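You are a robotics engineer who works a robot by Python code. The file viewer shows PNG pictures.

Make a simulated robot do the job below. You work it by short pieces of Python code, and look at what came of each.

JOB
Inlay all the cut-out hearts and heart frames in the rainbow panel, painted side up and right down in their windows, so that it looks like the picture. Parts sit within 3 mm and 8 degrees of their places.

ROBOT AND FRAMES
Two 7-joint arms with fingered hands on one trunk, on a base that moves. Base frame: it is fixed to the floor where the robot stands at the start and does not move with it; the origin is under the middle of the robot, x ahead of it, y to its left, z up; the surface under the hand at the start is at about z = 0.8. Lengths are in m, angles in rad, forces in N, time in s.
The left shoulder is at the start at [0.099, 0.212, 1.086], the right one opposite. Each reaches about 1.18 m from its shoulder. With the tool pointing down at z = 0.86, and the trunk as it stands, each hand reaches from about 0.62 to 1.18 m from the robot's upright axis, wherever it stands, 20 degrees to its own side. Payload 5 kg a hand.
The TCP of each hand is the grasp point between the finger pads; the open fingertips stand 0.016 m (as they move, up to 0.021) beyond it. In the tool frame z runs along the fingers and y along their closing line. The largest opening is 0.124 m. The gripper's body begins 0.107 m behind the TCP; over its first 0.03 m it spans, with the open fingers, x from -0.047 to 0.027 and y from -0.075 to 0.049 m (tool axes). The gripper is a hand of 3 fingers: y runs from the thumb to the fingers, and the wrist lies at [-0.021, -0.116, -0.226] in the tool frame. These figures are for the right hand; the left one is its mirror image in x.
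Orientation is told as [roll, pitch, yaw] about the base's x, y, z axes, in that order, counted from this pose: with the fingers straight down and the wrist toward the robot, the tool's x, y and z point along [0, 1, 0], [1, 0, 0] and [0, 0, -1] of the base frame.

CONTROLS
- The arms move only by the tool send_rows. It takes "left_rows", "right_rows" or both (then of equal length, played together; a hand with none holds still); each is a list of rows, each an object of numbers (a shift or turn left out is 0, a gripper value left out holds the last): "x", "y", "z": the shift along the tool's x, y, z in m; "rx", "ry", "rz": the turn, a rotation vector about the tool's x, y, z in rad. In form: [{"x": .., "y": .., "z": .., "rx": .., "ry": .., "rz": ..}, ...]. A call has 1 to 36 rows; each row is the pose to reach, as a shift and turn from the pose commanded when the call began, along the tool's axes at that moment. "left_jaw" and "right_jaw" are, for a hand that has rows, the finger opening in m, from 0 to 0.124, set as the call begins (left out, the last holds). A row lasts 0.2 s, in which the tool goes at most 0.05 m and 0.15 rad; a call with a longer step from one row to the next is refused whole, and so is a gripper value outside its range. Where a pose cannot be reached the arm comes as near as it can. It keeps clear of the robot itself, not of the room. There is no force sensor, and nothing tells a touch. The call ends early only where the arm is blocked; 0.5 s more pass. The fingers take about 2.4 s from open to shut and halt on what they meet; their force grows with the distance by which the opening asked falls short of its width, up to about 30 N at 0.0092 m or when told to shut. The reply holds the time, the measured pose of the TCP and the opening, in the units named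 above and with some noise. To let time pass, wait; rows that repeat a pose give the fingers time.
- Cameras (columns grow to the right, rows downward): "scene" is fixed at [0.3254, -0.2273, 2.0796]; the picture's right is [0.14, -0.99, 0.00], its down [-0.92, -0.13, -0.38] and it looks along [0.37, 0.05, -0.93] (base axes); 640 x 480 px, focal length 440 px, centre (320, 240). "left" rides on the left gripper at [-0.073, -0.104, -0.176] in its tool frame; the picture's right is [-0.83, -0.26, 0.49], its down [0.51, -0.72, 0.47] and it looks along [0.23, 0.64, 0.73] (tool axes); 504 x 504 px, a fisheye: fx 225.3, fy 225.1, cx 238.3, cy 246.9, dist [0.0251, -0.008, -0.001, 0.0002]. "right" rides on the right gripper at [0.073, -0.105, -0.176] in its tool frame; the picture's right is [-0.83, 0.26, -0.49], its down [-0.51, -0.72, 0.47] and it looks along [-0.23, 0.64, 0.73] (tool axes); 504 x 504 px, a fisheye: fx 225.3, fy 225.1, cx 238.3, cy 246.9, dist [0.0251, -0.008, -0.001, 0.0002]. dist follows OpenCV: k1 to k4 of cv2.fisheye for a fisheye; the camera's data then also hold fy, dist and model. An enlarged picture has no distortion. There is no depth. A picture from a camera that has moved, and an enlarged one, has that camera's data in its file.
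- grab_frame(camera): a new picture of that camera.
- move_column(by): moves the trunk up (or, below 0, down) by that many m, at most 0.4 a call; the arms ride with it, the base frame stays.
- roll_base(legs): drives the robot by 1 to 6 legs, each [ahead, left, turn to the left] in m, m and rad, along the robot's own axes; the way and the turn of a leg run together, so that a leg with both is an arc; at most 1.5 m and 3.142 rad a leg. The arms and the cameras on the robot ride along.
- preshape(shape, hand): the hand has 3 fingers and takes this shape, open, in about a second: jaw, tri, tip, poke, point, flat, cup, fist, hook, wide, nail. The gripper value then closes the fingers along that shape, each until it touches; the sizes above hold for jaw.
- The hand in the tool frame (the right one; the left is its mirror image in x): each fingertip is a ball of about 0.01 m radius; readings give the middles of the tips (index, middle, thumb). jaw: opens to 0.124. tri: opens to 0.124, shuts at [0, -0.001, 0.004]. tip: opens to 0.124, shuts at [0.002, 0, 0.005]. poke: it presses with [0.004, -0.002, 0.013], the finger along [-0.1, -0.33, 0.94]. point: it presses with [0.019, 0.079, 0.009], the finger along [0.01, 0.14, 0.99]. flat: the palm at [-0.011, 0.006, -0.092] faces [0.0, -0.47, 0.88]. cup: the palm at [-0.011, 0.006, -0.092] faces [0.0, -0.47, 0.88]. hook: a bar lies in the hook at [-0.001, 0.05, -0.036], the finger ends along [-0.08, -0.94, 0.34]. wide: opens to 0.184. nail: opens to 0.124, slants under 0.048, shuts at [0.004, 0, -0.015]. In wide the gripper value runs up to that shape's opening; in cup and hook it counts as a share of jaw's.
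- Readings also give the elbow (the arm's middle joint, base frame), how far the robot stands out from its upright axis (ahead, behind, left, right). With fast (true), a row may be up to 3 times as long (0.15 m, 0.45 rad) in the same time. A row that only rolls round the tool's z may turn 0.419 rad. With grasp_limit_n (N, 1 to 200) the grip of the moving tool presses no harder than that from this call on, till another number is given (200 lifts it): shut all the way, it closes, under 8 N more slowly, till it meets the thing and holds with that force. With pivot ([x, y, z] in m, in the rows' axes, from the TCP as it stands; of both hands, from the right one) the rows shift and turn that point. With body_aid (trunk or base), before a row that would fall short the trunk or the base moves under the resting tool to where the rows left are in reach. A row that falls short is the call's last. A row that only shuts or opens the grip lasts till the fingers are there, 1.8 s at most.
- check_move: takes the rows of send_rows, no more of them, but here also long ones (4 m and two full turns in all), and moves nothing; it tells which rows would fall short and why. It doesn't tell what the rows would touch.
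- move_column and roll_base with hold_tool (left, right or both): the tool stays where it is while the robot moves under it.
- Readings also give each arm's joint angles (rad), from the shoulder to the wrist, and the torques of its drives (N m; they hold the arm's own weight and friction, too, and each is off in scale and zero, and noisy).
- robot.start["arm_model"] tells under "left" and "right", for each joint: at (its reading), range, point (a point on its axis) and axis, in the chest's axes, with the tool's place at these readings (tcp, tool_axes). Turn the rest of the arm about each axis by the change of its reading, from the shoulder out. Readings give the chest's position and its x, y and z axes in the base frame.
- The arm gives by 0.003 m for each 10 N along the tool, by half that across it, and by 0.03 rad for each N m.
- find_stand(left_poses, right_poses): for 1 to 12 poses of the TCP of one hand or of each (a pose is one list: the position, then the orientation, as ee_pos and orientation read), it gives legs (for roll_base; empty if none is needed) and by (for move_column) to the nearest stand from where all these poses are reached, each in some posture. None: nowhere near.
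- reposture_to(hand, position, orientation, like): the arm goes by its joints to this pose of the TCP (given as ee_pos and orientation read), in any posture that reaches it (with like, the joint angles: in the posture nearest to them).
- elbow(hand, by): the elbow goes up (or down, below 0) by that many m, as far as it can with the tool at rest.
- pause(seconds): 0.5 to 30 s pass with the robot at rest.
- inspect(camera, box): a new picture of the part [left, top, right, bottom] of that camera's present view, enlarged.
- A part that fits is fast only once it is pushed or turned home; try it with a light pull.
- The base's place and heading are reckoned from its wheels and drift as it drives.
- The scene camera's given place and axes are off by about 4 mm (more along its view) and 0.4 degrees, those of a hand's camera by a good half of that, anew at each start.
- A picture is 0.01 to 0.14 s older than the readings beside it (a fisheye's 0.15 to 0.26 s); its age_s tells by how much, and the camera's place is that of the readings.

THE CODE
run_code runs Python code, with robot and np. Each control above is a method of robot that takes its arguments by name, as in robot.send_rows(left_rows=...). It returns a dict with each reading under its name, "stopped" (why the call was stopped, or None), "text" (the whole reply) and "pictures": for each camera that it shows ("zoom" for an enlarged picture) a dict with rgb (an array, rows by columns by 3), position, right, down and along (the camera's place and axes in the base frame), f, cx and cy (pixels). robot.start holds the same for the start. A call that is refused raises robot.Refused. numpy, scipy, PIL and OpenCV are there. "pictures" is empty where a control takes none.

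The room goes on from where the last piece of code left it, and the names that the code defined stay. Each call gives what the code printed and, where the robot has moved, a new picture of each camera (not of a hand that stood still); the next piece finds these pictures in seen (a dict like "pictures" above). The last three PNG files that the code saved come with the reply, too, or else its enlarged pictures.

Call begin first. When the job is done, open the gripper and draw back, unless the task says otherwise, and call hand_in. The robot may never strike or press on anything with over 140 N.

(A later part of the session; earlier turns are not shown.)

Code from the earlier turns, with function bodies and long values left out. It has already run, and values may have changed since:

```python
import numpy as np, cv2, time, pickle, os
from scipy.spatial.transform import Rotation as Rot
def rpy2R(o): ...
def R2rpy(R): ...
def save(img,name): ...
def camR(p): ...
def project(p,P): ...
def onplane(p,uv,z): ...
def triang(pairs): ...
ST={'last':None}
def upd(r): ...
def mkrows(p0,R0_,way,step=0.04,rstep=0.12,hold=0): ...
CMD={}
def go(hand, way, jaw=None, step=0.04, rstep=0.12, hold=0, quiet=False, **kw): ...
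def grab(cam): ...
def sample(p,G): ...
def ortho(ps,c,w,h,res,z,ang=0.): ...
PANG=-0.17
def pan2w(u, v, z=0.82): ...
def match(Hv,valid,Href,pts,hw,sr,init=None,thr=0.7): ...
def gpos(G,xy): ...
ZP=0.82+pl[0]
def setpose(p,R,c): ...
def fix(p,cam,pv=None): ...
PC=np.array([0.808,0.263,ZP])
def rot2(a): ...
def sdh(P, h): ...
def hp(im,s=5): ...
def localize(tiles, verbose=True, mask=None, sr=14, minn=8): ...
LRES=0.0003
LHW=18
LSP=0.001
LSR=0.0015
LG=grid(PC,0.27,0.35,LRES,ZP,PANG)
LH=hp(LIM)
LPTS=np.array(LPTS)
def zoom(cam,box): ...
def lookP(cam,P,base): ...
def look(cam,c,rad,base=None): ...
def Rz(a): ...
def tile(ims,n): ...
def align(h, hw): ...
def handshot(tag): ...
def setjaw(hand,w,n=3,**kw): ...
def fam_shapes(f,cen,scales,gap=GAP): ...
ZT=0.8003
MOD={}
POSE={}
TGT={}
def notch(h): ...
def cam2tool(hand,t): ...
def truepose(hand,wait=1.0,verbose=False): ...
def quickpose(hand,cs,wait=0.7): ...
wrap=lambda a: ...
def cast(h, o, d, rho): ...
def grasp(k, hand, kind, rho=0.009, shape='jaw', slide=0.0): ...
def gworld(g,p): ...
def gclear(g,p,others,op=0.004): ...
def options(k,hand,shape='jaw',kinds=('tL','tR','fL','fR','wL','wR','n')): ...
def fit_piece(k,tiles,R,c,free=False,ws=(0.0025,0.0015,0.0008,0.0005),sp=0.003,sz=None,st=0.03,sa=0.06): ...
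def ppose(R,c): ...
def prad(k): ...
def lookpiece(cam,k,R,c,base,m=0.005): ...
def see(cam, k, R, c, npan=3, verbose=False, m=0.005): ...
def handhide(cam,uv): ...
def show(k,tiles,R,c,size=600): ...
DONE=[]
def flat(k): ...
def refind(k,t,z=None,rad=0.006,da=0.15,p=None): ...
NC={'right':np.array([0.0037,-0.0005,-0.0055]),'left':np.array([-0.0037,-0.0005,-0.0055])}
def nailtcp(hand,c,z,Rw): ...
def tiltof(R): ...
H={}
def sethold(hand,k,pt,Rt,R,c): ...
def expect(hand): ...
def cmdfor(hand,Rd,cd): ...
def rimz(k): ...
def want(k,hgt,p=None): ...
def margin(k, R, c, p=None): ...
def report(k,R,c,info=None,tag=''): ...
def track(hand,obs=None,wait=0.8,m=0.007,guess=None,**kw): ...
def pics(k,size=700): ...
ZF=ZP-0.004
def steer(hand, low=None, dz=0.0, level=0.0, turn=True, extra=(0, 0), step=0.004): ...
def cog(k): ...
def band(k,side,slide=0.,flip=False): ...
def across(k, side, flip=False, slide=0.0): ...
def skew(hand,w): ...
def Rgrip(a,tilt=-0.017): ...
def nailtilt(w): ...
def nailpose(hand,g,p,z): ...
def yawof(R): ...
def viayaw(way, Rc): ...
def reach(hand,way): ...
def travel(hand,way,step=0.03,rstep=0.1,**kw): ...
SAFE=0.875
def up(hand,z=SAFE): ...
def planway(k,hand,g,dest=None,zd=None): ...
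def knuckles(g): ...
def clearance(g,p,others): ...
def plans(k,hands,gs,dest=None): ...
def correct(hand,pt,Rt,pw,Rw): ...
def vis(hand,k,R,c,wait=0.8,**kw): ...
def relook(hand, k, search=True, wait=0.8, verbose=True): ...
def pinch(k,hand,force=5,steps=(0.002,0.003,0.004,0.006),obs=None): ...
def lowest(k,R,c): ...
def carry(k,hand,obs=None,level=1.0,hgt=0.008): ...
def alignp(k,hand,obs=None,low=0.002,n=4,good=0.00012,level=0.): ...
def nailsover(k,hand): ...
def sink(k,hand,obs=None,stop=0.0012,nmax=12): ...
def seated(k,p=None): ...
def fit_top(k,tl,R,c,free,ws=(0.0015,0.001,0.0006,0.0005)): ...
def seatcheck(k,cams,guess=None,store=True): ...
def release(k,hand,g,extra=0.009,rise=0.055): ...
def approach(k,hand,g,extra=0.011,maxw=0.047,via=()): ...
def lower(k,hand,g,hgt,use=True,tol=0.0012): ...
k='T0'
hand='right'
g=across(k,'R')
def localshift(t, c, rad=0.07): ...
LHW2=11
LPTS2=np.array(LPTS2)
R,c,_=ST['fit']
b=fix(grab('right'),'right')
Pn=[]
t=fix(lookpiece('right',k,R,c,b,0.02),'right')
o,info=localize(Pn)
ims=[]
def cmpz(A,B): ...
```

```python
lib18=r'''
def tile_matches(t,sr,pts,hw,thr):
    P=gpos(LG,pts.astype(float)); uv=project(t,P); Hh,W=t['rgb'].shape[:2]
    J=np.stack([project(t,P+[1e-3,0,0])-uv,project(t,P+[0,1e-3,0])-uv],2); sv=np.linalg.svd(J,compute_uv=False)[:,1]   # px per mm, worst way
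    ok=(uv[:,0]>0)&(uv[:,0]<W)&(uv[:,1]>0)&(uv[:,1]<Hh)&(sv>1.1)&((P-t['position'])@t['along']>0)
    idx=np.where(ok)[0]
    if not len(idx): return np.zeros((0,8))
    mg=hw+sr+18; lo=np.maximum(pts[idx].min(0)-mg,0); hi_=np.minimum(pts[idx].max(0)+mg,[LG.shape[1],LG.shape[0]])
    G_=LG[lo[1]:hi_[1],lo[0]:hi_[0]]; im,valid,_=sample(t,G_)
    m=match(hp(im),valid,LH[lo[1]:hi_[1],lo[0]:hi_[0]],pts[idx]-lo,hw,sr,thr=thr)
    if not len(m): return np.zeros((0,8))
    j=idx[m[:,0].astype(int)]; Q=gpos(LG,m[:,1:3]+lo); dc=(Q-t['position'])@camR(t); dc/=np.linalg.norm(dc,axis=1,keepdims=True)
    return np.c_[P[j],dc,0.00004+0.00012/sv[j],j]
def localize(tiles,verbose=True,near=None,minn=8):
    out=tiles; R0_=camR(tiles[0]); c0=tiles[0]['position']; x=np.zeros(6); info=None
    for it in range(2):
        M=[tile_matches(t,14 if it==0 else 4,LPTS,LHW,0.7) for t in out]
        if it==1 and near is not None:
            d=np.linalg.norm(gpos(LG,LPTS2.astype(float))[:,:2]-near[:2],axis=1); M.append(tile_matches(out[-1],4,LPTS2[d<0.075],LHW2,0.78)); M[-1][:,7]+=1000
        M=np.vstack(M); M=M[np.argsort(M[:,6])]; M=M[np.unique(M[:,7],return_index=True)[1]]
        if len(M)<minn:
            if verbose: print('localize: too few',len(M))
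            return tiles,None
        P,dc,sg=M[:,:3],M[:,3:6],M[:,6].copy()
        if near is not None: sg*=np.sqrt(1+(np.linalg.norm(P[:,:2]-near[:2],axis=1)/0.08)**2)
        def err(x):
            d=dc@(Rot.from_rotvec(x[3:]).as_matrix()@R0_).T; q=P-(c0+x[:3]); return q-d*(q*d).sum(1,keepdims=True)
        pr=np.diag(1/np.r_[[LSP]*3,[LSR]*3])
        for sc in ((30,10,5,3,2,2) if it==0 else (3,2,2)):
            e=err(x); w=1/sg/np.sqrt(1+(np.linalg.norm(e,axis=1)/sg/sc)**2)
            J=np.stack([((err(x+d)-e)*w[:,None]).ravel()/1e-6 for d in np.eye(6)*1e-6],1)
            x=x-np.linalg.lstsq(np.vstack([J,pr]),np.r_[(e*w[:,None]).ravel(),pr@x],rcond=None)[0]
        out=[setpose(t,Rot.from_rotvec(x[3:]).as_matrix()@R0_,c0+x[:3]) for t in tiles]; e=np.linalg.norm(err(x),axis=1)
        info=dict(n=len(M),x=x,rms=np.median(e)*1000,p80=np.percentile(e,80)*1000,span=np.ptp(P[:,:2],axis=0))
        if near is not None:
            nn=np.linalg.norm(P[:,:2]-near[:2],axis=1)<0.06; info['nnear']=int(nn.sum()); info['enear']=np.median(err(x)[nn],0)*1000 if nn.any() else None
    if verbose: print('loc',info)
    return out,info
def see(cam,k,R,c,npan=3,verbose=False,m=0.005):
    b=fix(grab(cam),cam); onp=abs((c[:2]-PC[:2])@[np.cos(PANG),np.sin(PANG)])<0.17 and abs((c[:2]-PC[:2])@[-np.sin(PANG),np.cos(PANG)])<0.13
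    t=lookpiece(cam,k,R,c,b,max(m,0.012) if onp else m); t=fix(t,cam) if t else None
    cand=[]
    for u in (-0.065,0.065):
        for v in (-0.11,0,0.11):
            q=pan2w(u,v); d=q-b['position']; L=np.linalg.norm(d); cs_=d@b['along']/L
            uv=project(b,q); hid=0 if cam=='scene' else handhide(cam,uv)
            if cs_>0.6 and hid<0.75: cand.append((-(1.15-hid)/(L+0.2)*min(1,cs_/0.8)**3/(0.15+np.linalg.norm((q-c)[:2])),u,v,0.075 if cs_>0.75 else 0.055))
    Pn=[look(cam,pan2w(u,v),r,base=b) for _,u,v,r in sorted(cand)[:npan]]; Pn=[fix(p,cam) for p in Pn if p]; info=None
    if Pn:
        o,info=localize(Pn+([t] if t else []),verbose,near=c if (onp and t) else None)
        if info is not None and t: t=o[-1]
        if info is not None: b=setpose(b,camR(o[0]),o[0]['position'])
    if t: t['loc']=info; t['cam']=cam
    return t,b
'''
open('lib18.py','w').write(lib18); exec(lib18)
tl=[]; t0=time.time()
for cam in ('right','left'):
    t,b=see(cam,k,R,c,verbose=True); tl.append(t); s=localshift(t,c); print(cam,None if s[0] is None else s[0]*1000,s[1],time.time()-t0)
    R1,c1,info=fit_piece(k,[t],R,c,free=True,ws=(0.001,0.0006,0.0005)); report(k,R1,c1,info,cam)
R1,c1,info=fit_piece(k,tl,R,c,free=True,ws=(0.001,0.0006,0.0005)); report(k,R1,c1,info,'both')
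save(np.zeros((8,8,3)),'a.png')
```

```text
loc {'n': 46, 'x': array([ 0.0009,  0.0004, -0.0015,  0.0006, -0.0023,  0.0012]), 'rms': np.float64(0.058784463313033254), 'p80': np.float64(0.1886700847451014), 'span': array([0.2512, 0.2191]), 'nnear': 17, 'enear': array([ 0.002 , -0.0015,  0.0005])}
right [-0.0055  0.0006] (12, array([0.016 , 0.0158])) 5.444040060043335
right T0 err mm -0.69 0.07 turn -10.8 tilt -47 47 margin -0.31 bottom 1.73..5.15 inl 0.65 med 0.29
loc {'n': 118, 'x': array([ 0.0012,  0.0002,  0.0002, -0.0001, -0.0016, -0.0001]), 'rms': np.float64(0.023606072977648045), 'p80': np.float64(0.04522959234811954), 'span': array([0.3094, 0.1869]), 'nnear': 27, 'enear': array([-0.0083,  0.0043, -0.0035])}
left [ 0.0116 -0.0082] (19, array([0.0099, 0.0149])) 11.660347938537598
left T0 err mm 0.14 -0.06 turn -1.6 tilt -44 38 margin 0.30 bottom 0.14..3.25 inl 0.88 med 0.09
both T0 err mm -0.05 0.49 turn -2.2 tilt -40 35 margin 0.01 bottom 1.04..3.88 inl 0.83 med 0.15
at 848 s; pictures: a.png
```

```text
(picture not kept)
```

```python
R,c,info=track(hand,'left',wait=0,guess=(R1,c1)); report(k,R,c,info,'now')
ok=alignp(k,hand,'left',low=0.0012)
if ok: print(sink(k,hand,'left'))
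save(np.hstack(pics(k,700)),'a.png')
```

```text
now T0 err mm -0.05 0.48 turn -2.0 tilt -41 34 margin 0.02 bottom 0.99..3.88 inl 0.82 med 0.15
  align T0 err mm -0.02 0.45 turn -2.2 tilt -41 35 margin 0.06 bottom 1.03..3.87 inl 0.82 med 0.16
  align T0 err mm 0.17 -0.53 turn -2.0 tilt -42 34 margin -0.09 bottom 0.93..3.87 inl 0.83 med 0.15
  align T0 err mm 0.10 -0.09 turn -2.2 tilt -41 35 margin 0.30 bottom 1.35..4.22 inl 0.82 med 0.15
  sink nails 6.9 cmd -0.1 T0 err mm 0.12 -0.09 turn -1.9 tilt -42 35 margin 0.29 bottom 0.29..3.24 inl 0.82 med 0.15
  sink nails 4.6 cmd 0.2 T0 err mm 0.10 -0.04 turn -2.2 tilt -43 34 margin 0.32 bottom -2.11..0.89 inl 0.75 med 0.16
  sink nails 3.1 cmd -0.3 T0 err mm 0.13 -0.03 turn -2.0 tilt -44 35 margin 0.31 bottom -3.50..-0.46 inl 0.72 med 0.16
  sink nails 2.1 cmd -0.3 T0 err mm 0.04 0.01 turn -1.9 tilt -30 32 margin 0.40 bottom -3.92..-1.70 inl 0.70 med 0.18
  sink nails 1.5 cmd -0.7 T0 err mm -0.40 -0.21 turn 4.5 tilt 2 1 margin 0.02 bottom -4.01..-3.85 inl 0.73 med 0.20
True
at 858 s; pictures: scene, right, a.png
```

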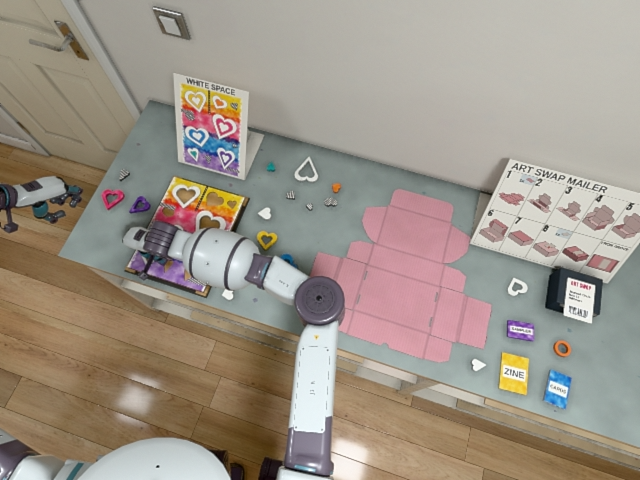

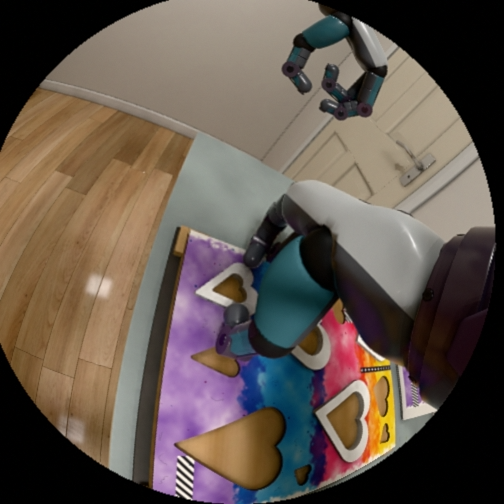

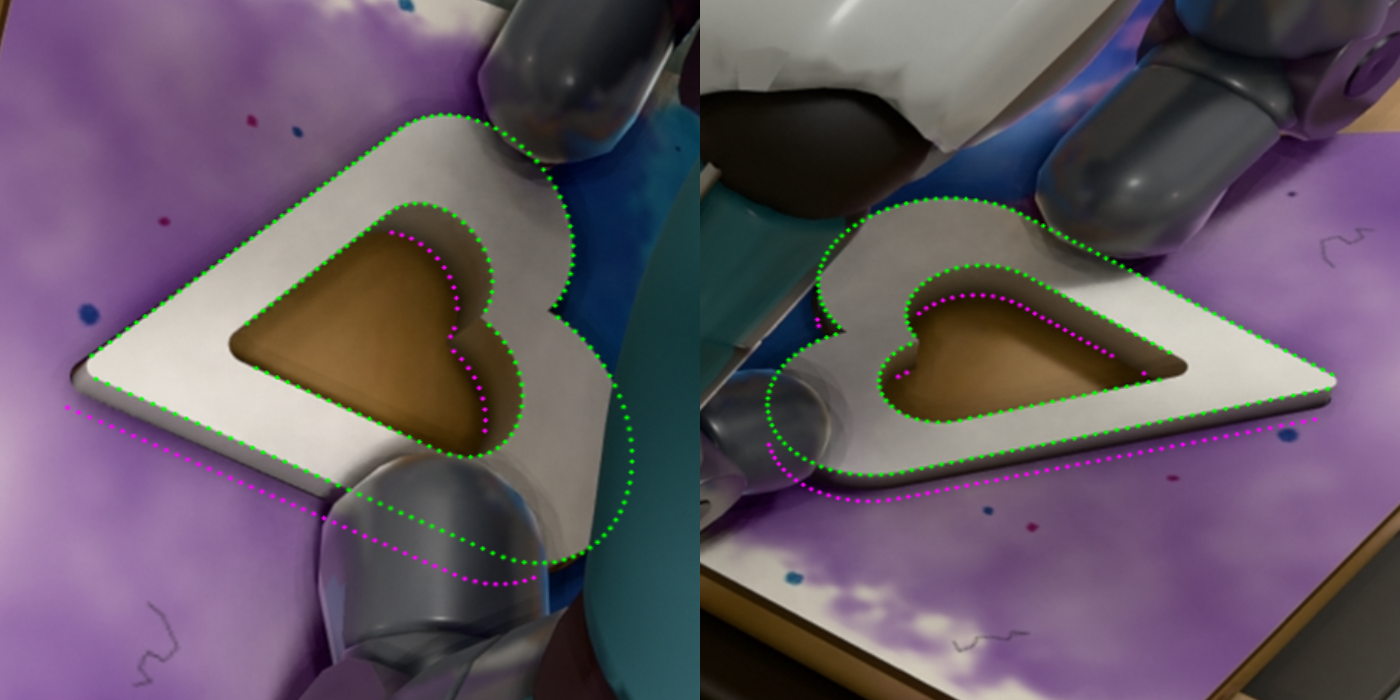

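```python
release(k,hand,g)
print(seatcheck(k,['right','left']),POSE[k])
travel(hand,[up(hand,0.92),([0.85,-0.10,0.93],rpy2R([0,0,0.0]))]); upd(robot.pause(seconds=0.5))
print(seatcheck(k,['scene','left']),POSE[k]); save(np.hstack(pics(k,600)),'a.png')
def aspose(w): return [float(v) for v in np.r_[w[0],R2rpy(w[1])]]
g=band('V0','L',flip=True)
print(reach('right',[nailpose('right',g,POSE['V0'],z) for z in (SAFE,ZT)]))
p0,Rc=CMD['right']; print(robot.check_move(right_rows=mkrows(p0,Rc,[nailpose('right',g,POSE['V0'],z) for z in (SAFE,ZT)],step=5,rstep=1.4))['text'])
print(robot.find_stand(right_poses=[aspose(nailpose('right',g,POSE['V0'],z)) for z in (SAFE,ZT)])['text'])
for kk,hh in (('Y2','left'),('T1','right'),('O1','right'),('S2','right'),('S1','right'),('S3','right'),('V2','right'),('O0','right')):
    for s in 'LRW':
        for f in (False,True):
            gg=across(kk,s,flip=f); a=gworld(gg,POSE[kk])[1]
            if abs(a)<2.1: print(kk,gg['name'],'w %.0f cog %.0f tip %.0f'%(gg['w']*1000,gg['cog']*1000,gg['fromtip']*1000),'yaw %.2f -> %.2f'%(a,gworld(gg,TGT[kk])[1]),reach(hh,[nailpose(hh,gg,POSE[kk],z) for z in (SAFE,ZT)]))
```

```text
seat T0 err mm -0.40 -0.20 turn 3.4 tilt 1 1 margin 0.06 bottom -3.95..-3.85 inl 0.95 med 0.15
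  over the floor 0.05..0.16 mm ['right', 'left']
True [0.7095 0.3511 0.2115]
  seat T0 err mm -0.41 -0.19 turn 4.7 tilt 0 -0 margin 0.03 bottom -3.93..-3.91 inl 1.00 med 0.13
  over the floor 0.07..0.09 mm ['scene', 'left']
True [0.7094 0.3511 0.2123]
(False, 'right hand would fall short: row 1, 2 (row 1: the arm is stretched; short by 0.019 m and 0.087 rad; the last pose is in reach with the trunk moved by -0.15 m; with body_aid the robot looks for a place from which the rows are in re')
right hand would fall short: row 1, 2 (row 1: the arm is stretched; short by 0.019 m and 0.087 rad; the last pose is in reach with the trunk moved by -0.15 m; with body_aid the robot looks for a place from which the rows are in reach)
right fingertips at the last pose, as now bent (base frame): [[1.111, -0.131, 0.81], [1.08, -0.1, 0.851], [1.083, -0.068, 0.808]]
legs: [[0.225, 0.0, 0.0]]
by: 0.0
Y2 acrossLf w 31 cog -4 tip 11 yaw 0.70 -> 2.42 (False, 'left hand would fall short: row 1, 2 (row 1: the arm is stretched; short by 0.094 m and 0.244 rad; no clear posture reaches the last pose from here; it does with the base 0.2 m ahead and 0.0 to the left; with body_aid the robot lo')
Y2 acrossR w 32 cog 2 tip 12 yaw -0.78 -> 0.94 (False, 'left hand would fall short: row 1, 2 (row 1: the arm is stretched; short by 0.192 m and 0.087 rad; no clear posture reaches the last pose from here; it does with the base 0.2 m ahead and 0.0 to the left and the trunk moved by -0.1')
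Y2 acrossWf w 36 cog 3 tip 30 yaw -0.08 -> 1.65 (False, 'left hand would fall short: row 1, 2 (row 1: the arm is stretched; short by 0.125 m and 0.122 rad; no clear posture reaches the last pose from here; it does with the base 0.2 m ahead and 0.0 to the left; with body_aid the robot lo')
T1 acrossLf w 26 cog 1 tip 20 yaw -0.99 -> 2.27 (False, 'right hand would fall short: row 1, 2 (row 1: the arm is stretched; short by 0.034 m and 0.122 rad; the last pose is in reach with the trunk moved by -0.25 m; with body_aid the robot looks for a place from which the rows are in re')
T1 acrossR w 27 cog -2 tip 20 yaw -2.02 -> 1.24 (False, 'right hand would fall short: row 2, 3 (row 2: the arm is stretched; short by 0.093 m and 0.681 rad; no clear posture reaches the last pose from here; it does with the base 0.3 m ahead and 0.0 to the left; with body_aid the robot l')
T1 acrossRf w 27 cog -2 tip 20 yaw 1.12 -> -1.90 (False, 'right hand would fall short: row 1, 2 (row 1: joint 7 at its end (1 is at the shoulder); short by 0.119 m and 0.454 rad; the last pose is in reach with the trunk moved by -0.15 m; with body_aid the robot looks for a place from whi')
T1 acrossW w 28 cog 5 tip 32 yaw 1.55 -> -1.48 (False, 'right hand would fall short: row 1, 2, 3 (row 1: joint 7 at its end (1 is at the shoulder); short by 0.015 m and 0.087 rad; no clear posture reaches the last pose from here; it does with the base 0.2 m ahead and 0.0 to the left; w')
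T1 acrossWf w 28 cog 5 tip 32 yaw -1.59 -> 1.66 (False, 'right hand would fall short: row 2, 3 (row 2: the arm is stretched; short by 0.071 m and 0.419 rad; no clear posture reaches the last pose from here; it does with the base 0.2 m ahead and 0.0 to the left and the trunk moved by -0.')
O1 acrossLf w 30 cog -4 tip 6 yaw 0.42 -> 1.86 (True, 'every row is in reach')
O1 acrossR w 27 cog 4 tip 8 yaw -1.27 -> 0.17 (True, 'every row is in reach')
O1 acrossRf w 27 cog 4 tip 8 yaw 1.87 -> -2.97 (False, 'right hand would fall short: row 1, 2, 3 (row 1: joint 7 at its end (1 is at the shoulder); short by 0.034 m and 0.262 rad; no clear posture reaches the last pose from here; it does with the base 0.2 m ahead and 0.0 to the left; w')
O1 acrossWf w 34 cog 2 tip 23 yaw -0.31 -> 1.13 (True, 'every row is in reach')
S2 acrossLf w 31 cog -7 tip 1 yaw -0.40 -> 2.28 (True, 'every row is in reach')
S2 acrossRf w 31 cog 9 tip 3 yaw 0.51 -> -3.09 (True, 'every row is in reach')
S2 acrossW w 42 cog 1 tip 28 yaw 1.63 -> -1.98 (False, 'right hand would fall short: row 1, 2, 3 (row 1: joint 7 at its end (1 is at the shoulder); short by 0.015 m and 0.14 rad; another posture of the arm reaches the last pose; with body_aid the robot looks for a place from which the ')
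S2 acrossWf w 42 cog 1 tip 28 yaw -1.52 -> 1.17 (True, 'every row is in reach')
S1 acrossL w 27 cog -3 tip 12 yaw 0.06 -> -0.59 (True, 'every row is in reach')
S1 acrossR w 29 cog 1 tip 14 yaw 1.86 -> 1.20 (False, 'right hand would fall short: row 1, 2, 3 (row 1: joint 7 at its end (1 is at the shoulder); short by 0.018 m and 0.192 rad; the last pose is in reach with the trunk moved by -0.1 m; with body_aid the robot looks for a place from w')
S1 acrossRf w 29 cog 1 tip 14 yaw -1.29 -> -1.94 (True, 'every row is in reach')
S1 acrossW w 31 cog 4 tip 28 yaw -0.69 -> -1.34 (True, 'every row is in reach')
S3 acrossLf w 21 cog -0 tip 10 yaw 0.59 -> 1.51 (True, 'every row is in reach')
S3 acrossR w 20 cog 2 tip 9 yaw -0.75 -> 0.16 (True, 'every row is in reach')
S3 acrossWf w 23 cog 3 tip 20 yaw -0.01 -> 0.91 (True, 'every row is in reach')
V2 acrossL w 29 cog 2 tip 23 yaw 0.64 -> -1.35 (False, 'right hand would fall short: row 1, 2 (row 1: joint 7 at its end (1 is at the shoulder); short by 0.219 m and 0.209 rad; another posture of the arm reaches the last pose; with body_aid the robot looks for a place from which the ro')
V2 acrossRf w 30 cog -2 tip 23 yaw -0.37 -> -2.36 (True, 'every row is in reach')
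V2 acrossW w 31 cog 6 tip 35 yaw 0.07 -> -1.91 (False, 'right hand would fall short: row 1, 2 (row 1: joint 7 at its end (1 is at the shoulder); short by 0.009 m and 0.0 rad; another posture of the arm reaches the last pose; with body_aid the robot looks for a place from which the rows')
O0 acrossLf w 55 cog -8 tip 11 yaw -0.32 -> 1.86 (True, 'every row is in reach')
O0 acrossR w 50 cog 7 tip 14 yaw -2.02 -> 0.17 (True, 'every row is in reach')
O0 acrossRf w 50 cog 7 tip 14 yaw 1.12 -> -2.97 (False, 'right hand would fall short: row 1, 2 (row 1: joint 7 at its end (1 is at the shoulder); short by 0.407 m and 0.663 rad; the last pose is in reach with the trunk moved by -0.1 m; with body_aid the robot looks for a place from whic')
O0 acrossW w 62 cog 4 tip 42 yaw 2.09 -> -2.01 (False, 'right hand would fall short: row 1, 2, 3 (row 1: joint 7 at its end (1 is at the shoulder); short by 0.153 m and 0.471 rad; no clear posture reaches the last pose from here; it does with the base 0.2 m ahead and 0.0 to the left; w')
O0 acrossWf w 62 cog 4 tip 42 yaw -1.05 -> 1.13 (True, 'every row is in reach')
at 867 s; pictures: scene, right, a.png
```

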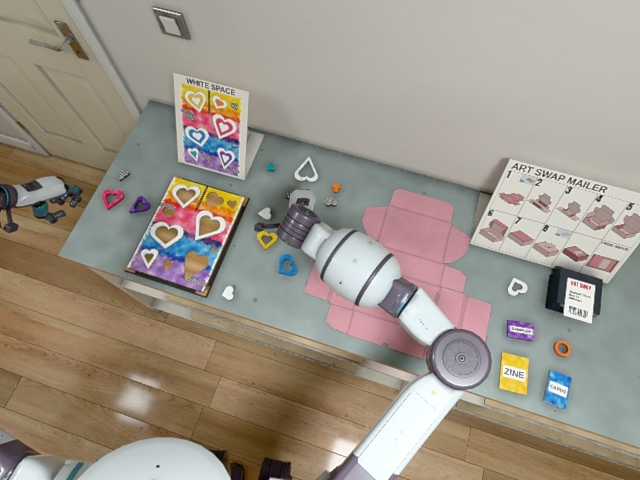

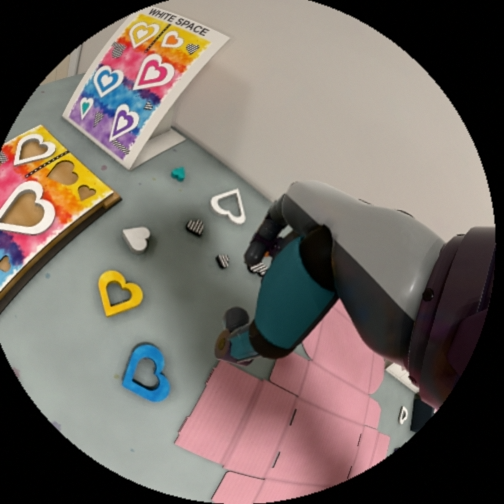

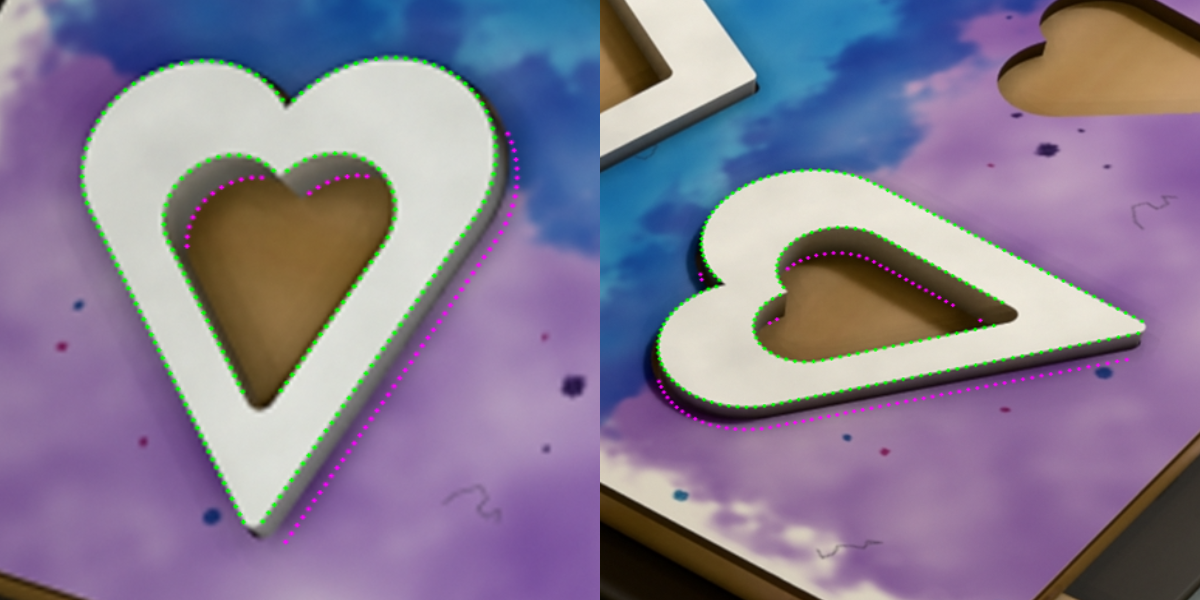

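```python
sA=fix(zoom('scene',[460,140,640,330]),'scene')
travel('right',[([0.66,-0.55,1.02],rpy2R([0,0,-0.3])),([0.66,-0.76,1.02],rpy2R([0,0,-1.0]))]); upd(robot.pause(seconds=1.0))
b=fix(grab('right'),'right'); sB=fix(lookP('right',np.array([[0.7,-0.65,0.8],[0.9,-0.62,0.8],[0.98,-0.66,1.05],[0.72,-0.88,0.86],[0.9,-0.9,0.9]]),b),'right')
save(np.hstack([cv2.resize(sA['rgb'],(1008,756)),cv2.resize(sB['rgb'],(756,756))]),'a.png')
plans('O0',['right'],[across('O0','R'),across('O0','L',True)])
for kk in ('S1','S2','S3','S4'):
    for s in 'LRW':
        for f in (False,True):
            gg=across(kk,s,flip=f)
            if abs(gworld(gg,TGT[kk])[1])<2.0: print(kk,gg['name'],'w %.0f'%(gg['w']*1000),'yaw %.2f -> %.2f'%(gworld(gg,POSE[kk])[1],gworld(gg,TGT[kk])[1]),'now',clearance(gg,TGT[kk],{j:POSE[j] for j in DONE}),'all',clearance(gg,TGT[kk],{j:TGT[j] for j in MOD if j[1]=='0' and j[0]!='S'}))
for kk,gg in (('O0',across('O0','R')),('V0',band('V0','R')),('V0',band('V0','L'))): print(kk,gg['name'],clearance(gg,TGT[kk],{j:TGT[j] for j in MOD if j!=kk and (j[1]=='0' or j[0]=='S')}))
```

```text
O0 right acrossR w 50 cog 7 tip 14 yaw -2.02 -> 0.17 pick 266 V2 place -6 P0 OK
O0 right acrossLf w 55 cog -8 tip 11 yaw -0.32 -> 1.86 pick 191 V2 place 15 Y0 right hand would fall short: row 5, 6, 7 (row 5: joint 7 at its end (1 is at the shoulder); short by 0.21 m and 0.489 rad; the las
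S1 acrossL w 27 yaw 0.06 -> -0.59 now 10 P0 all 10 P0
S1 acrossR w 29 yaw 1.86 -> 1.20 now 58 P0 all -4 O0
S1 acrossRf w 29 yaw -1.29 -> -1.94 now 58 P0 all -4 O0
S1 acrossW w 31 yaw -0.69 -> -1.34 now 32 P0 all -4 O0
S1 acrossWf w 31 yaw 2.45 -> 1.80 now 33 P0 all -4 O0
S2 acrossL w 31 yaw 2.74 -> -0.87 now -2 Y0 all -2 Y0
S2 acrossR w 31 yaw -2.63 -> 0.05 now -14 B0 all -14 B0
S2 acrossW w 42 yaw 1.63 -> -1.98 now 22 B0 all 22 B0
S2 acrossWf w 42 yaw -1.52 -> 1.17 now 21 B0 all 21 B0
S3 acrossL w 21 yaw -2.55 -> -1.63 now 24 P0 all 18 V0
S3 acrossLf w 21 yaw 0.59 -> 1.51 now 25 P0 all 19 V0
S3 acrossR w 20 yaw -0.75 -> 0.16 now 1 P0 all 1 P0
S3 acrossWf w 23 yaw -0.01 -> 0.91 now 3 P0 all 4 P0
S4 acrossL w 28 yaw -1.39 -> -1.23 now 3 T0 all 0 V0
S4 acrossLf w 28 yaw 1.75 -> 1.91 now 4 T0 all -2 V0
S4 acrossR w 28 yaw 0.93 -> 1.09 now -7 T0 all -7 T0
S4 acrossW w 29 yaw -1.71 -> -1.55 now -7 T0 all -7 T0
S4 acrossWf w 29 yaw 1.43 -> 1.59 now -5 T0 all -5 T0
O0 acrossR -6 P0
V0 bandR 54 S3
V0 bandL 2 S4
at 874 s; pictures: scene, right, a.png
```

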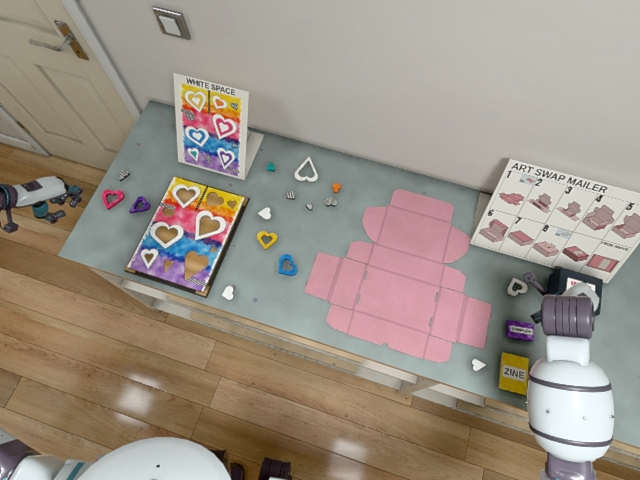

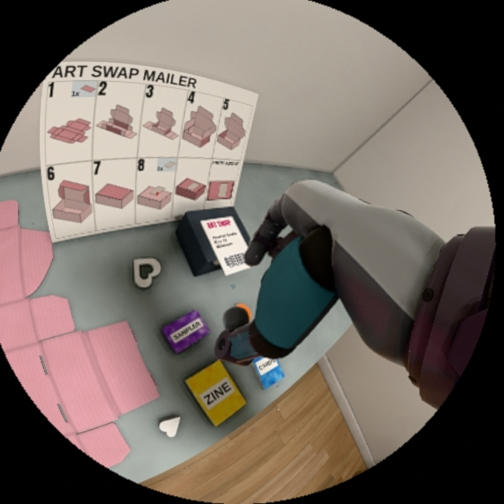

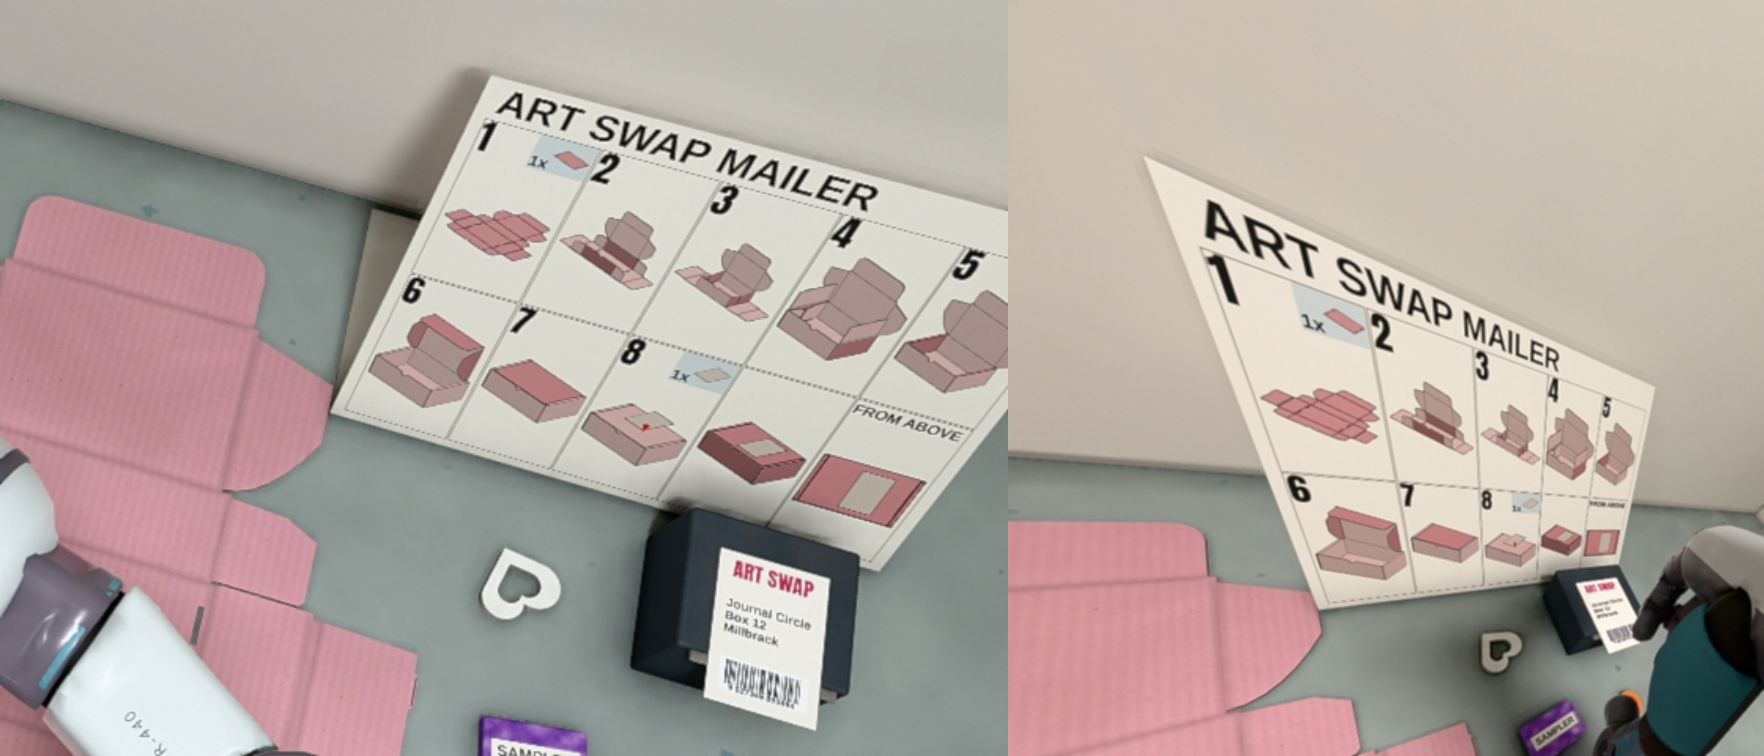

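```python
for n_,uv in (('boxNL',(631,667)),('boxFL',(648,545)),('signBL',(332,412)),('signBR',(880,570))): print(n_,onplane(sA,np.array(uv)/1.575,ZT))
print('signTL',triang([(sA,np.array((490,76))/1.575),(sB,np.array((1143-1008,155))/1.5)]))
print('box top FL',triang([(sA,np.array((694,508))/1.575),(sB,np.array((1556-1008,569))/1.5)]))
lib19=r'''
def needh(g,p,tops,op=0.003):
    # least height of the nails over the panel so that the fingers clear parts in tops {k:(pose,top z)}
    y=g['y']; x=np.array([-y[1],y[0]]); d,l=np.meshgrid(np.arange(0.001,0.05,0.001),np.arange(-0.011,0.0111,0.002)); d=d.ravel(); l=l.ravel()
    h=np.clip(0.3*(d-op-0.011),0,0.0065)+np.maximum(d-op-0.036,0)*0.8+np.maximum(np.abs(l)-0.006,0)*0.5*(d<0.024); out=(0.,None)
    for s in (1,-1):
        W=(g['c']+s*y*(g['w']/2+d)[:,None]+x*l[:,None])@rot2(p[2]).T+p[:2]
        for k,(q,z) in tops.items():
            L=(W-q[:2])@rot2(q[2]); ins=sdh(L,MOD[k]['outer'])<0
            if MOD[k]['hole'] is not None: ins&=sdh(L,MOD[k]['hole'])>0
            if ins.any():
                v=(z-ZP-h[ins]).max()
                if v>out[0]: out=(v,k)
    return out
def tops(keys): return {j:(POSE[j] if j in DONE else TGT[j],ZF+MOD[j]['T']) for j in keys}
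'''
open('lib19.py','w').write(lib19); exec(lib19)
outer=[j for j in MOD if j[1]=='0' and j[0]!='S']; strp=['S1','S2','S3','S4']
for kk in strp+['O0']:
    for s in 'LRW':
        for f in (False,True):
            gg=across(kk,s,flip=f)
            if abs(gworld(gg,TGT[kk])[1])<2.0:
                r_=[needh(gg,TGT[kk],tops([j for j in ks if j!=kk])) for ks in (DONE,outer+strp,list(MOD) if kk[0]=='S' else outer)]
                print(kk,gg['name'],'w %.0f tip %.0f'%(gg['w']*1000,gg['fromtip']*1000),'yaw %.2f -> %.2f'%(gworld(gg,POSE[kk])[1],gworld(gg,TGT[kk])[1]),['%.1f %s'%(a*1000,b) for a,b in r_])
```

```text
boxNL [ 0.7323 -0.8464  0.8003]
boxFL [ 0.8308 -0.8641  0.8003]
signBL [ 0.9071 -0.6232  0.8003]
signBR [ 0.8356 -1.0378  0.8003]
signTL [ 1.0512 -0.6455  1.0656]
box top FL [ 0.8292 -0.8533  0.8905]
S1 acrossL w 27 tip 12 yaw 0.06 -> -0.59 ['0.0 None', '0.0 None', '0.0 None']
S1 acrossR w 29 tip 14 yaw 1.86 -> 1.20 ['0.0 None', '3.9 O0', '3.9 O0']
S1 acrossRf w 29 tip 14 yaw -1.29 -> -1.94 ['0.0 None', '3.9 O0', '3.9 O0']
S1 acrossW w 31 tip 28 yaw -0.69 -> -1.34 ['0.0 None', '3.9 O0', '3.9 O0']
S1 acrossWf w 31 tip 28 yaw 2.45 -> 1.80 ['0.0 None', '3.9 O0', '3.9 O0']
S2 acrossL w 31 tip 1 yaw 2.74 -> -0.87 ['0.0 None', '0.0 None', '0.4 Y1']
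S2 acrossR w 31 tip 3 yaw -2.63 -> 0.05 ['1.2 B0', '1.2 B0', '1.2 B0']
S2 acrossW w 42 tip 28 yaw 1.63 -> -1.98 ['0.0 None', '0.0 None', '0.0 None']
S2 acrossWf w 42 tip 28 yaw -1.52 -> 1.17 ['0.0 None', '0.0 None', '0.0 None']
S3 acrossL w 21 tip 10 yaw -2.55 -> -1.63 ['0.0 None', '0.0 None', '0.0 None']
S3 acrossLf w 21 tip 10 yaw 0.59 -> 1.51 ['0.0 None', '0.0 None', '0.0 None']
S3 acrossR w 20 tip 9 yaw -0.75 -> 0.16 ['0.0 None', '0.9 V0', '0.9 V0']
S3 acrossWf w 23 tip 20 yaw -0.01 -> 0.91 ['0.0 None', '0.0 None', '0.0 None']
S4 acrossL w 28 tip 30 yaw -1.39 -> -1.23 ['0.0 None', '0.0 None', '0.0 None']
S4 acrossLf w 28 tip 30 yaw 1.75 -> 1.91 ['0.0 None', '0.0 None', '0.0 None']
S4 acrossR w 28 tip 29 yaw 0.93 -> 1.09 ['0.3 T0', '0.3 T0', '0.6 T1']
S4 acrossW w 29 tip 37 yaw -1.71 -> -1.55 ['0.3 T0', '0.3 T0', '0.6 T1']
S4 acrossWf w 29 tip 37 yaw 1.43 -> 1.59 ['0.3 T0', '0.3 T0', '0.6 T1']
O0 acrossL w 55 tip 11 yaw 2.82 -> -1.28 ['0.0 None', '5.7 S1', '0.0 None']
O0 acrossLf w 55 tip 11 yaw -0.32 -> 1.86 ['0.0 None', '5.7 S1', '0.0 None']
O0 acrossR w 50 tip 14 yaw -2.02 -> 0.17 ['1.2 P0', '1.2 P0', '1.2 P0']
O0 acrossWf w 62 tip 42 yaw -1.05 -> 1.13 ['0.9 Y0', '5.7 S1', '0.9 Y0']
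at 874 s; pictures: none, as the robot has not moved
```

```python
k='O0'; hand='right'; g=across(k,'L',True,slide=0.0)
g2=across(k,'L',True,slide=np.sign(g['cog'])*0.003); print(g['cog'],g2['cog']); g=g2
info=approach(k,hand,g,maxw=0.054,via=[([0.72,-0.74,0.95],rpy2R([0,0,-0.4]))]); print(info['inl'])
ims=pics(k,600)
R,c,info=ST['fit']; R2,c2,i2=fit_piece(k,ST['tl'],R,c,free=True); print('free fit',c2,R2[:2,2])
save(np.hstack(ims),'a.png')
```

```text
-0.008492244170218185 -0.005492244170218185
  seen O0 [ 0.7834 -0.761  -2.8485] moved [ 1.2535 -1.03    1.7453] inl 0.89 med 0.33 loc None
0.8859934853420195
free fit [ 0.7836 -0.7613  0.8077] [-0.0004 -0.002 ]
at 879 s; pictures: scene, right, a.png
```

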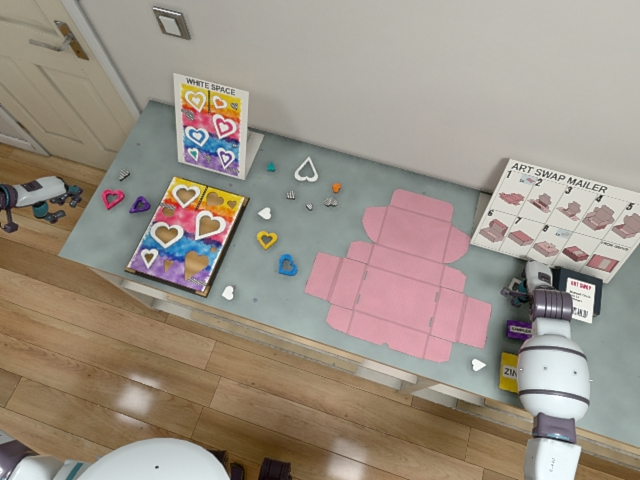

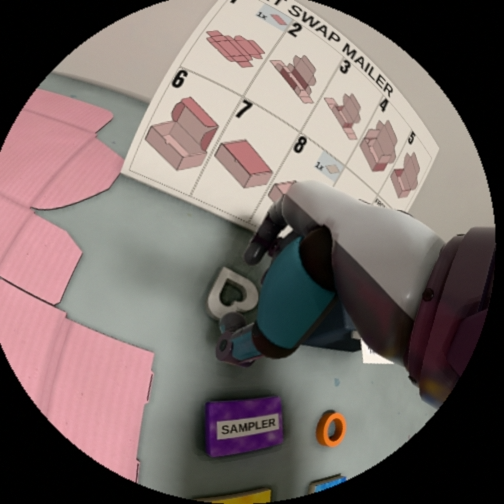

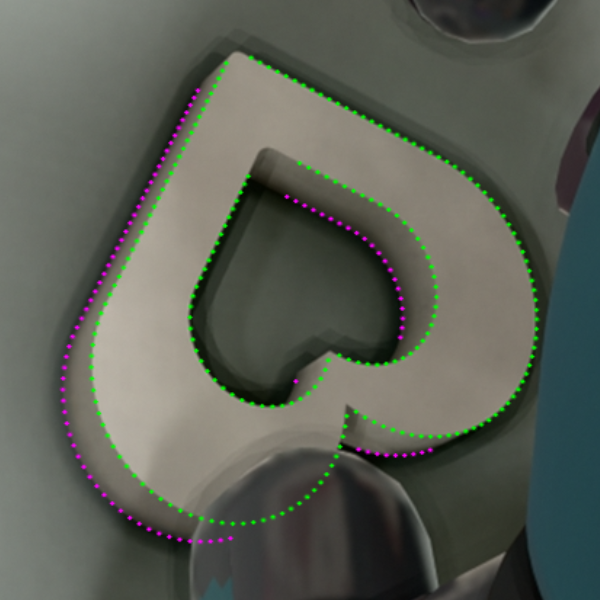

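```python
lib20=r'''
def relook(hand,k,search=True,wait=0.8,verbose=True):
    R,c=flat(k); t,(pt,Rt)=vis(hand,k,R,c,wait=wait,m=0.009)
    if search: R,c=refind(k,t,rad=0.004,da=0.08)
    if t['loc'] is None:
        if not search: R,c=refind(k,t,rad=0.003,da=0.03)
        R2,c2,info=fit_piece(k,[t],R,c,free=False,sz=0.002,ws=(0.0015,0.001,0.0006,0.0005))
        d=-0.7*np.clip(c2[2]-c[2],-0.0025,0.0025); t=setpose(t,camR(t),t['position']+[0,0,d]); pt=pt+[0,0,d]; c=np.r_[c2[:2],c[2]]; R=R2
        if verbose: print('  height fix %.2f'%(d*1000))
    R,c,info=fit_piece(k,[t],R,c,free=False,ws=(0.0015,0.001,0.0006,0.0005))
    ST['tl']=[t]; ST['fit']=(R,c,info); ST['pt']=(pt,Rt)
    if verbose: print('  seen',k,ppose(R,c),'moved',(ppose(R,c)-POSE[k])*1000,'inl %.2f med %.2f'%(info['inl'],info['med']),'loc',t['loc'] and (t['loc']['n'],np.round(t['loc']['x'][:3]*1000,1)))
    return R,c,info,pt,Rt
'''
open('lib20.py','w').write(lib20); exec(lib20)
relook(hand,k,wait=0)
lower(k,hand,g,0.006,tol=0.001); ims=pics(k,600)
save(np.hstack(ims),'a.png')
```

```text
height fix 0.41
  seen O0 [ 0.7835 -0.7612 -2.8499] moved [ 1.4279 -1.2341  0.4067] inl 0.91 med 0.21 loc None
  at 14.9 nails off [-0.5188  0.9065 -0.7947] part moved [ 1.6188 -1.5894  1.2805] inl 0.81 grip 0.0529
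  at 6.0 nails off [0.0538 0.0443 0.2557] part moved [ 0.7618 -0.031   0.4426] inl 0.82 grip 0.0533
at 882 s; pictures: scene, right, a.png
```

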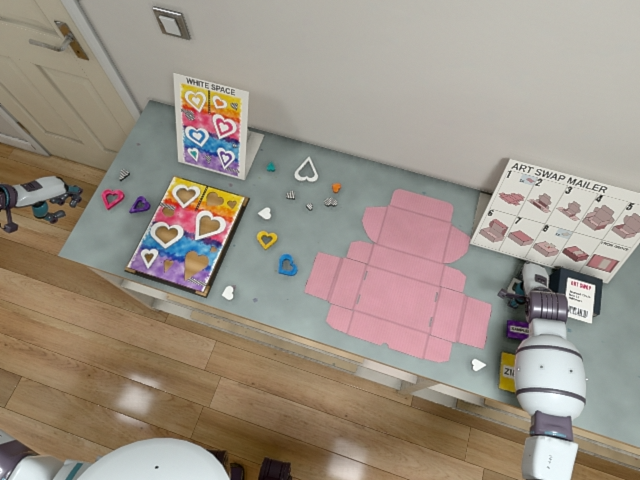

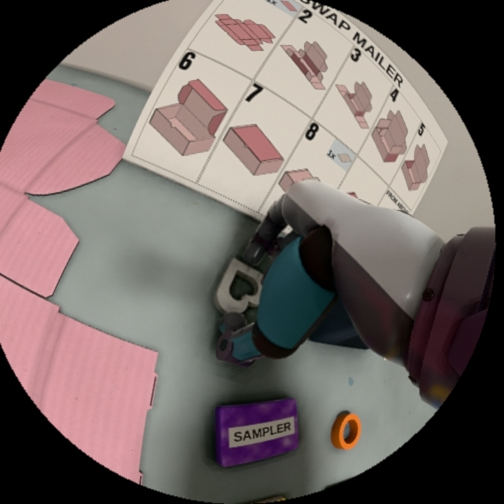

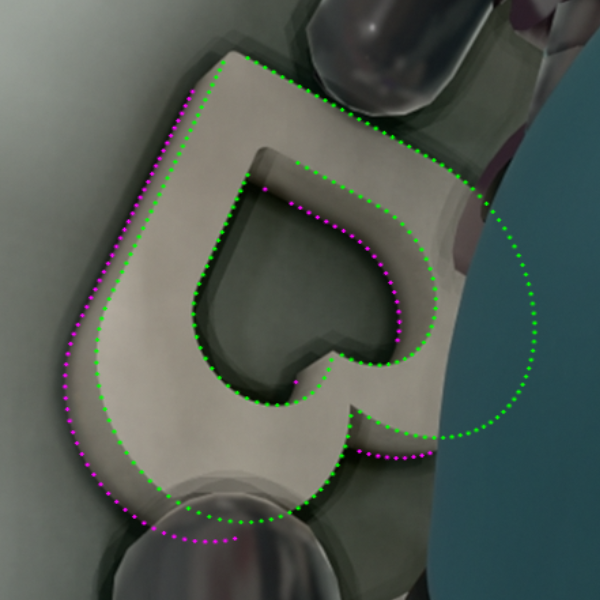

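```python
pc,Rc=CMD[hand]; go(hand,[(pc-[0,0,0.002],Rc)],quiet=True)
ims=pinch(k,hand)
save(np.hstack(ims),'a.png')
```

```text
height fix 0.66
  seen O0 [ 0.7837 -0.7607 -2.8988] moved [  0.1986   0.5043 -48.9652] inl 0.73 med 0.25 loc None
  grip 0.05 [[0.0033, 0.0328, -0.0129], [-0.0133, -0.0043, -0.0679], [0.0024, -0.034, -0.0145]]
  lift: nails 6.2 bottom 0.1..0.2 tilt(tool x,y) [0.002 0.02 ] in hand [ 3.8  4.1 -7.3] inl 0.71 grip 0.0499
  lift: nails 9.4 bottom 2.1..6.1 tilt(tool x,y) [0.046 0.08 ] in hand [ 5.   4.1 -8.2] inl 0.65 grip 0.0462
  lift: nails 11.7 bottom 4.7..8.8 tilt(tool x,y) [0.045 0.081] in hand [ 5.1  3.9 -8.4] inl 0.64 grip 0.0462
  lift: nails 17.6 bottom 10.9..15.1 tilt(tool x,y) [0.047 0.085] in hand [ 5.2  3.6 -8.9] inl 0.64 grip 0.0462
at 890 s; pictures: scene, right, a.png
```

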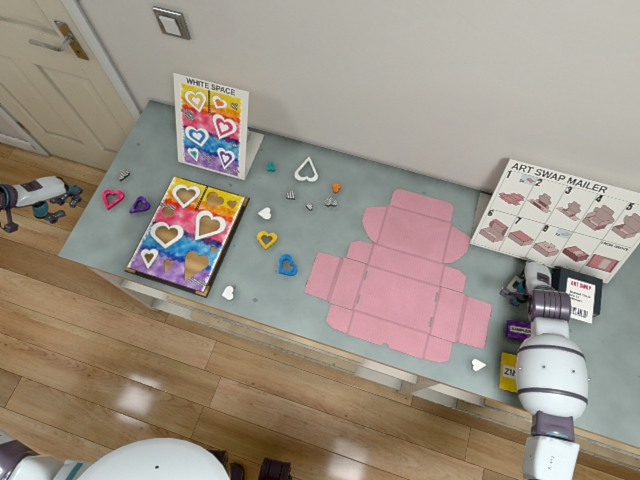

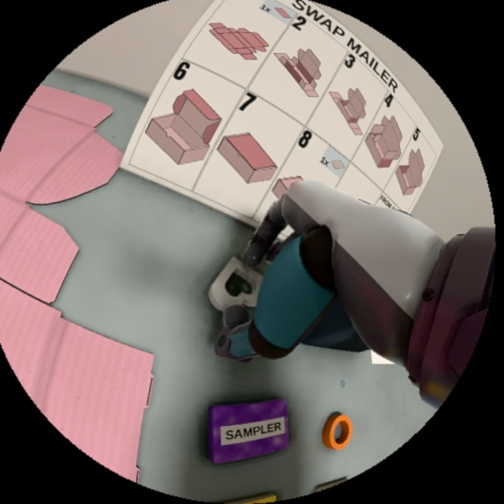

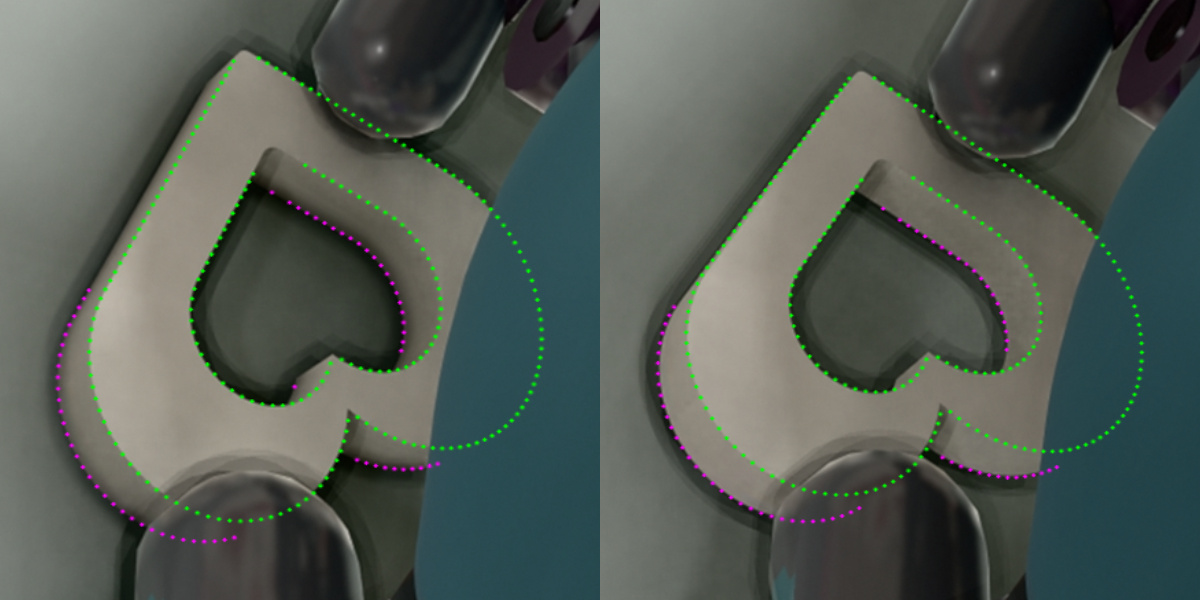

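```python
lib21=r'''
def setdown(k,hand,g,dest,via=(),level=0.8):
    R,c,_=ST['fit']; ax=np.cross(R[:,2],[0,0,1]); Rk=Rot.from_rotvec(ax*level).as_matrix()@R; Rd=Rz(wrap(dest[2]-ppose(Rk,c)[2]))@Rk
    cd=np.r_[dest[:2],ZT+MOD[k]['T']]
    travel(hand,[up(hand)]+list(via)+[cmdfor(hand,Rd,np.r_[cd[:2],SAFE+0.005]),cmdfor(hand,Rd,cd+[0,0,0.02]),cmdfor(hand,Rd,cd+[0,0,0.007])],step=0.025,rstep=0.09)
    R,c,info=track(hand,wait=1.0,st=0.08,ws=(0.0025,0.0015,0.001,0.0006,0.0005)); lo=lowest(k,R,c); pt,Rt=ST['pt']; nz=(pt+Rt@NC[hand])[2]-ZT
    print('  over spot: bottom %.1f..%.1f nails %.1f inl %.2f'%((lo[0]-ZT)*1000,(lo[1]-ZT)*1000,nz*1000,info['inl'])); assert info['inl']>0.25
    dz=min((lo[0]+lo[1])/2-ZT-0.0002,nz-0.0012)
    pc,Rc=CMD[hand]; go(hand,[(pc-[0,0,dz],Rc)],step=0.003,quiet=True); upd(robot.pause(seconds=0.5))
    POSE[k]=ppose(R,c)
    setjaw(hand,min(g['w']+0.008,0.052),5); upd(robot.pause(seconds=0.5))
    pc,Rc=CMD[hand]; go(hand,[(pc+[0,0,0.012],Rc),(pc+[0,0,0.035],Rc)],step=0.012,quiet=True); H.pop(hand,None)
    R,c,info,pt,Rt=relook(hand,k); POSE[k]=ppose(R,c); return info
'''
open('lib21.py','w').write(lib21); exec(lib21)
via=[([0.74,-0.70,0.90],rpy2R([0,0,-0.45])),([0.72,-0.35,0.89],rpy2R([0,0,-0.1]))]
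info=setdown(k,hand,g,np.array([0.715,0.025,-1.6]),via=via)
save(np.hstack(pics(k,600)),'a.png')
plans('O0',['right'],[across('O0','R')])
```

```text
over spot: bottom 5.3..7.2 nails 11.2 inl 0.78
  seen O0 [ 0.7135  0.0262 -1.6066] moved [-0.0501  1.6003 -8.0471] inl 0.80 med 0.18 loc (118, array([-0.1,  0.6,  0. ]))
O0 right acrossR w 50 cog 7 tip 14 yaw -0.77 -> 0.17 pick 23 B2 place -6 P0 OK
at 906 s; pictures: scene, right, a.png
```

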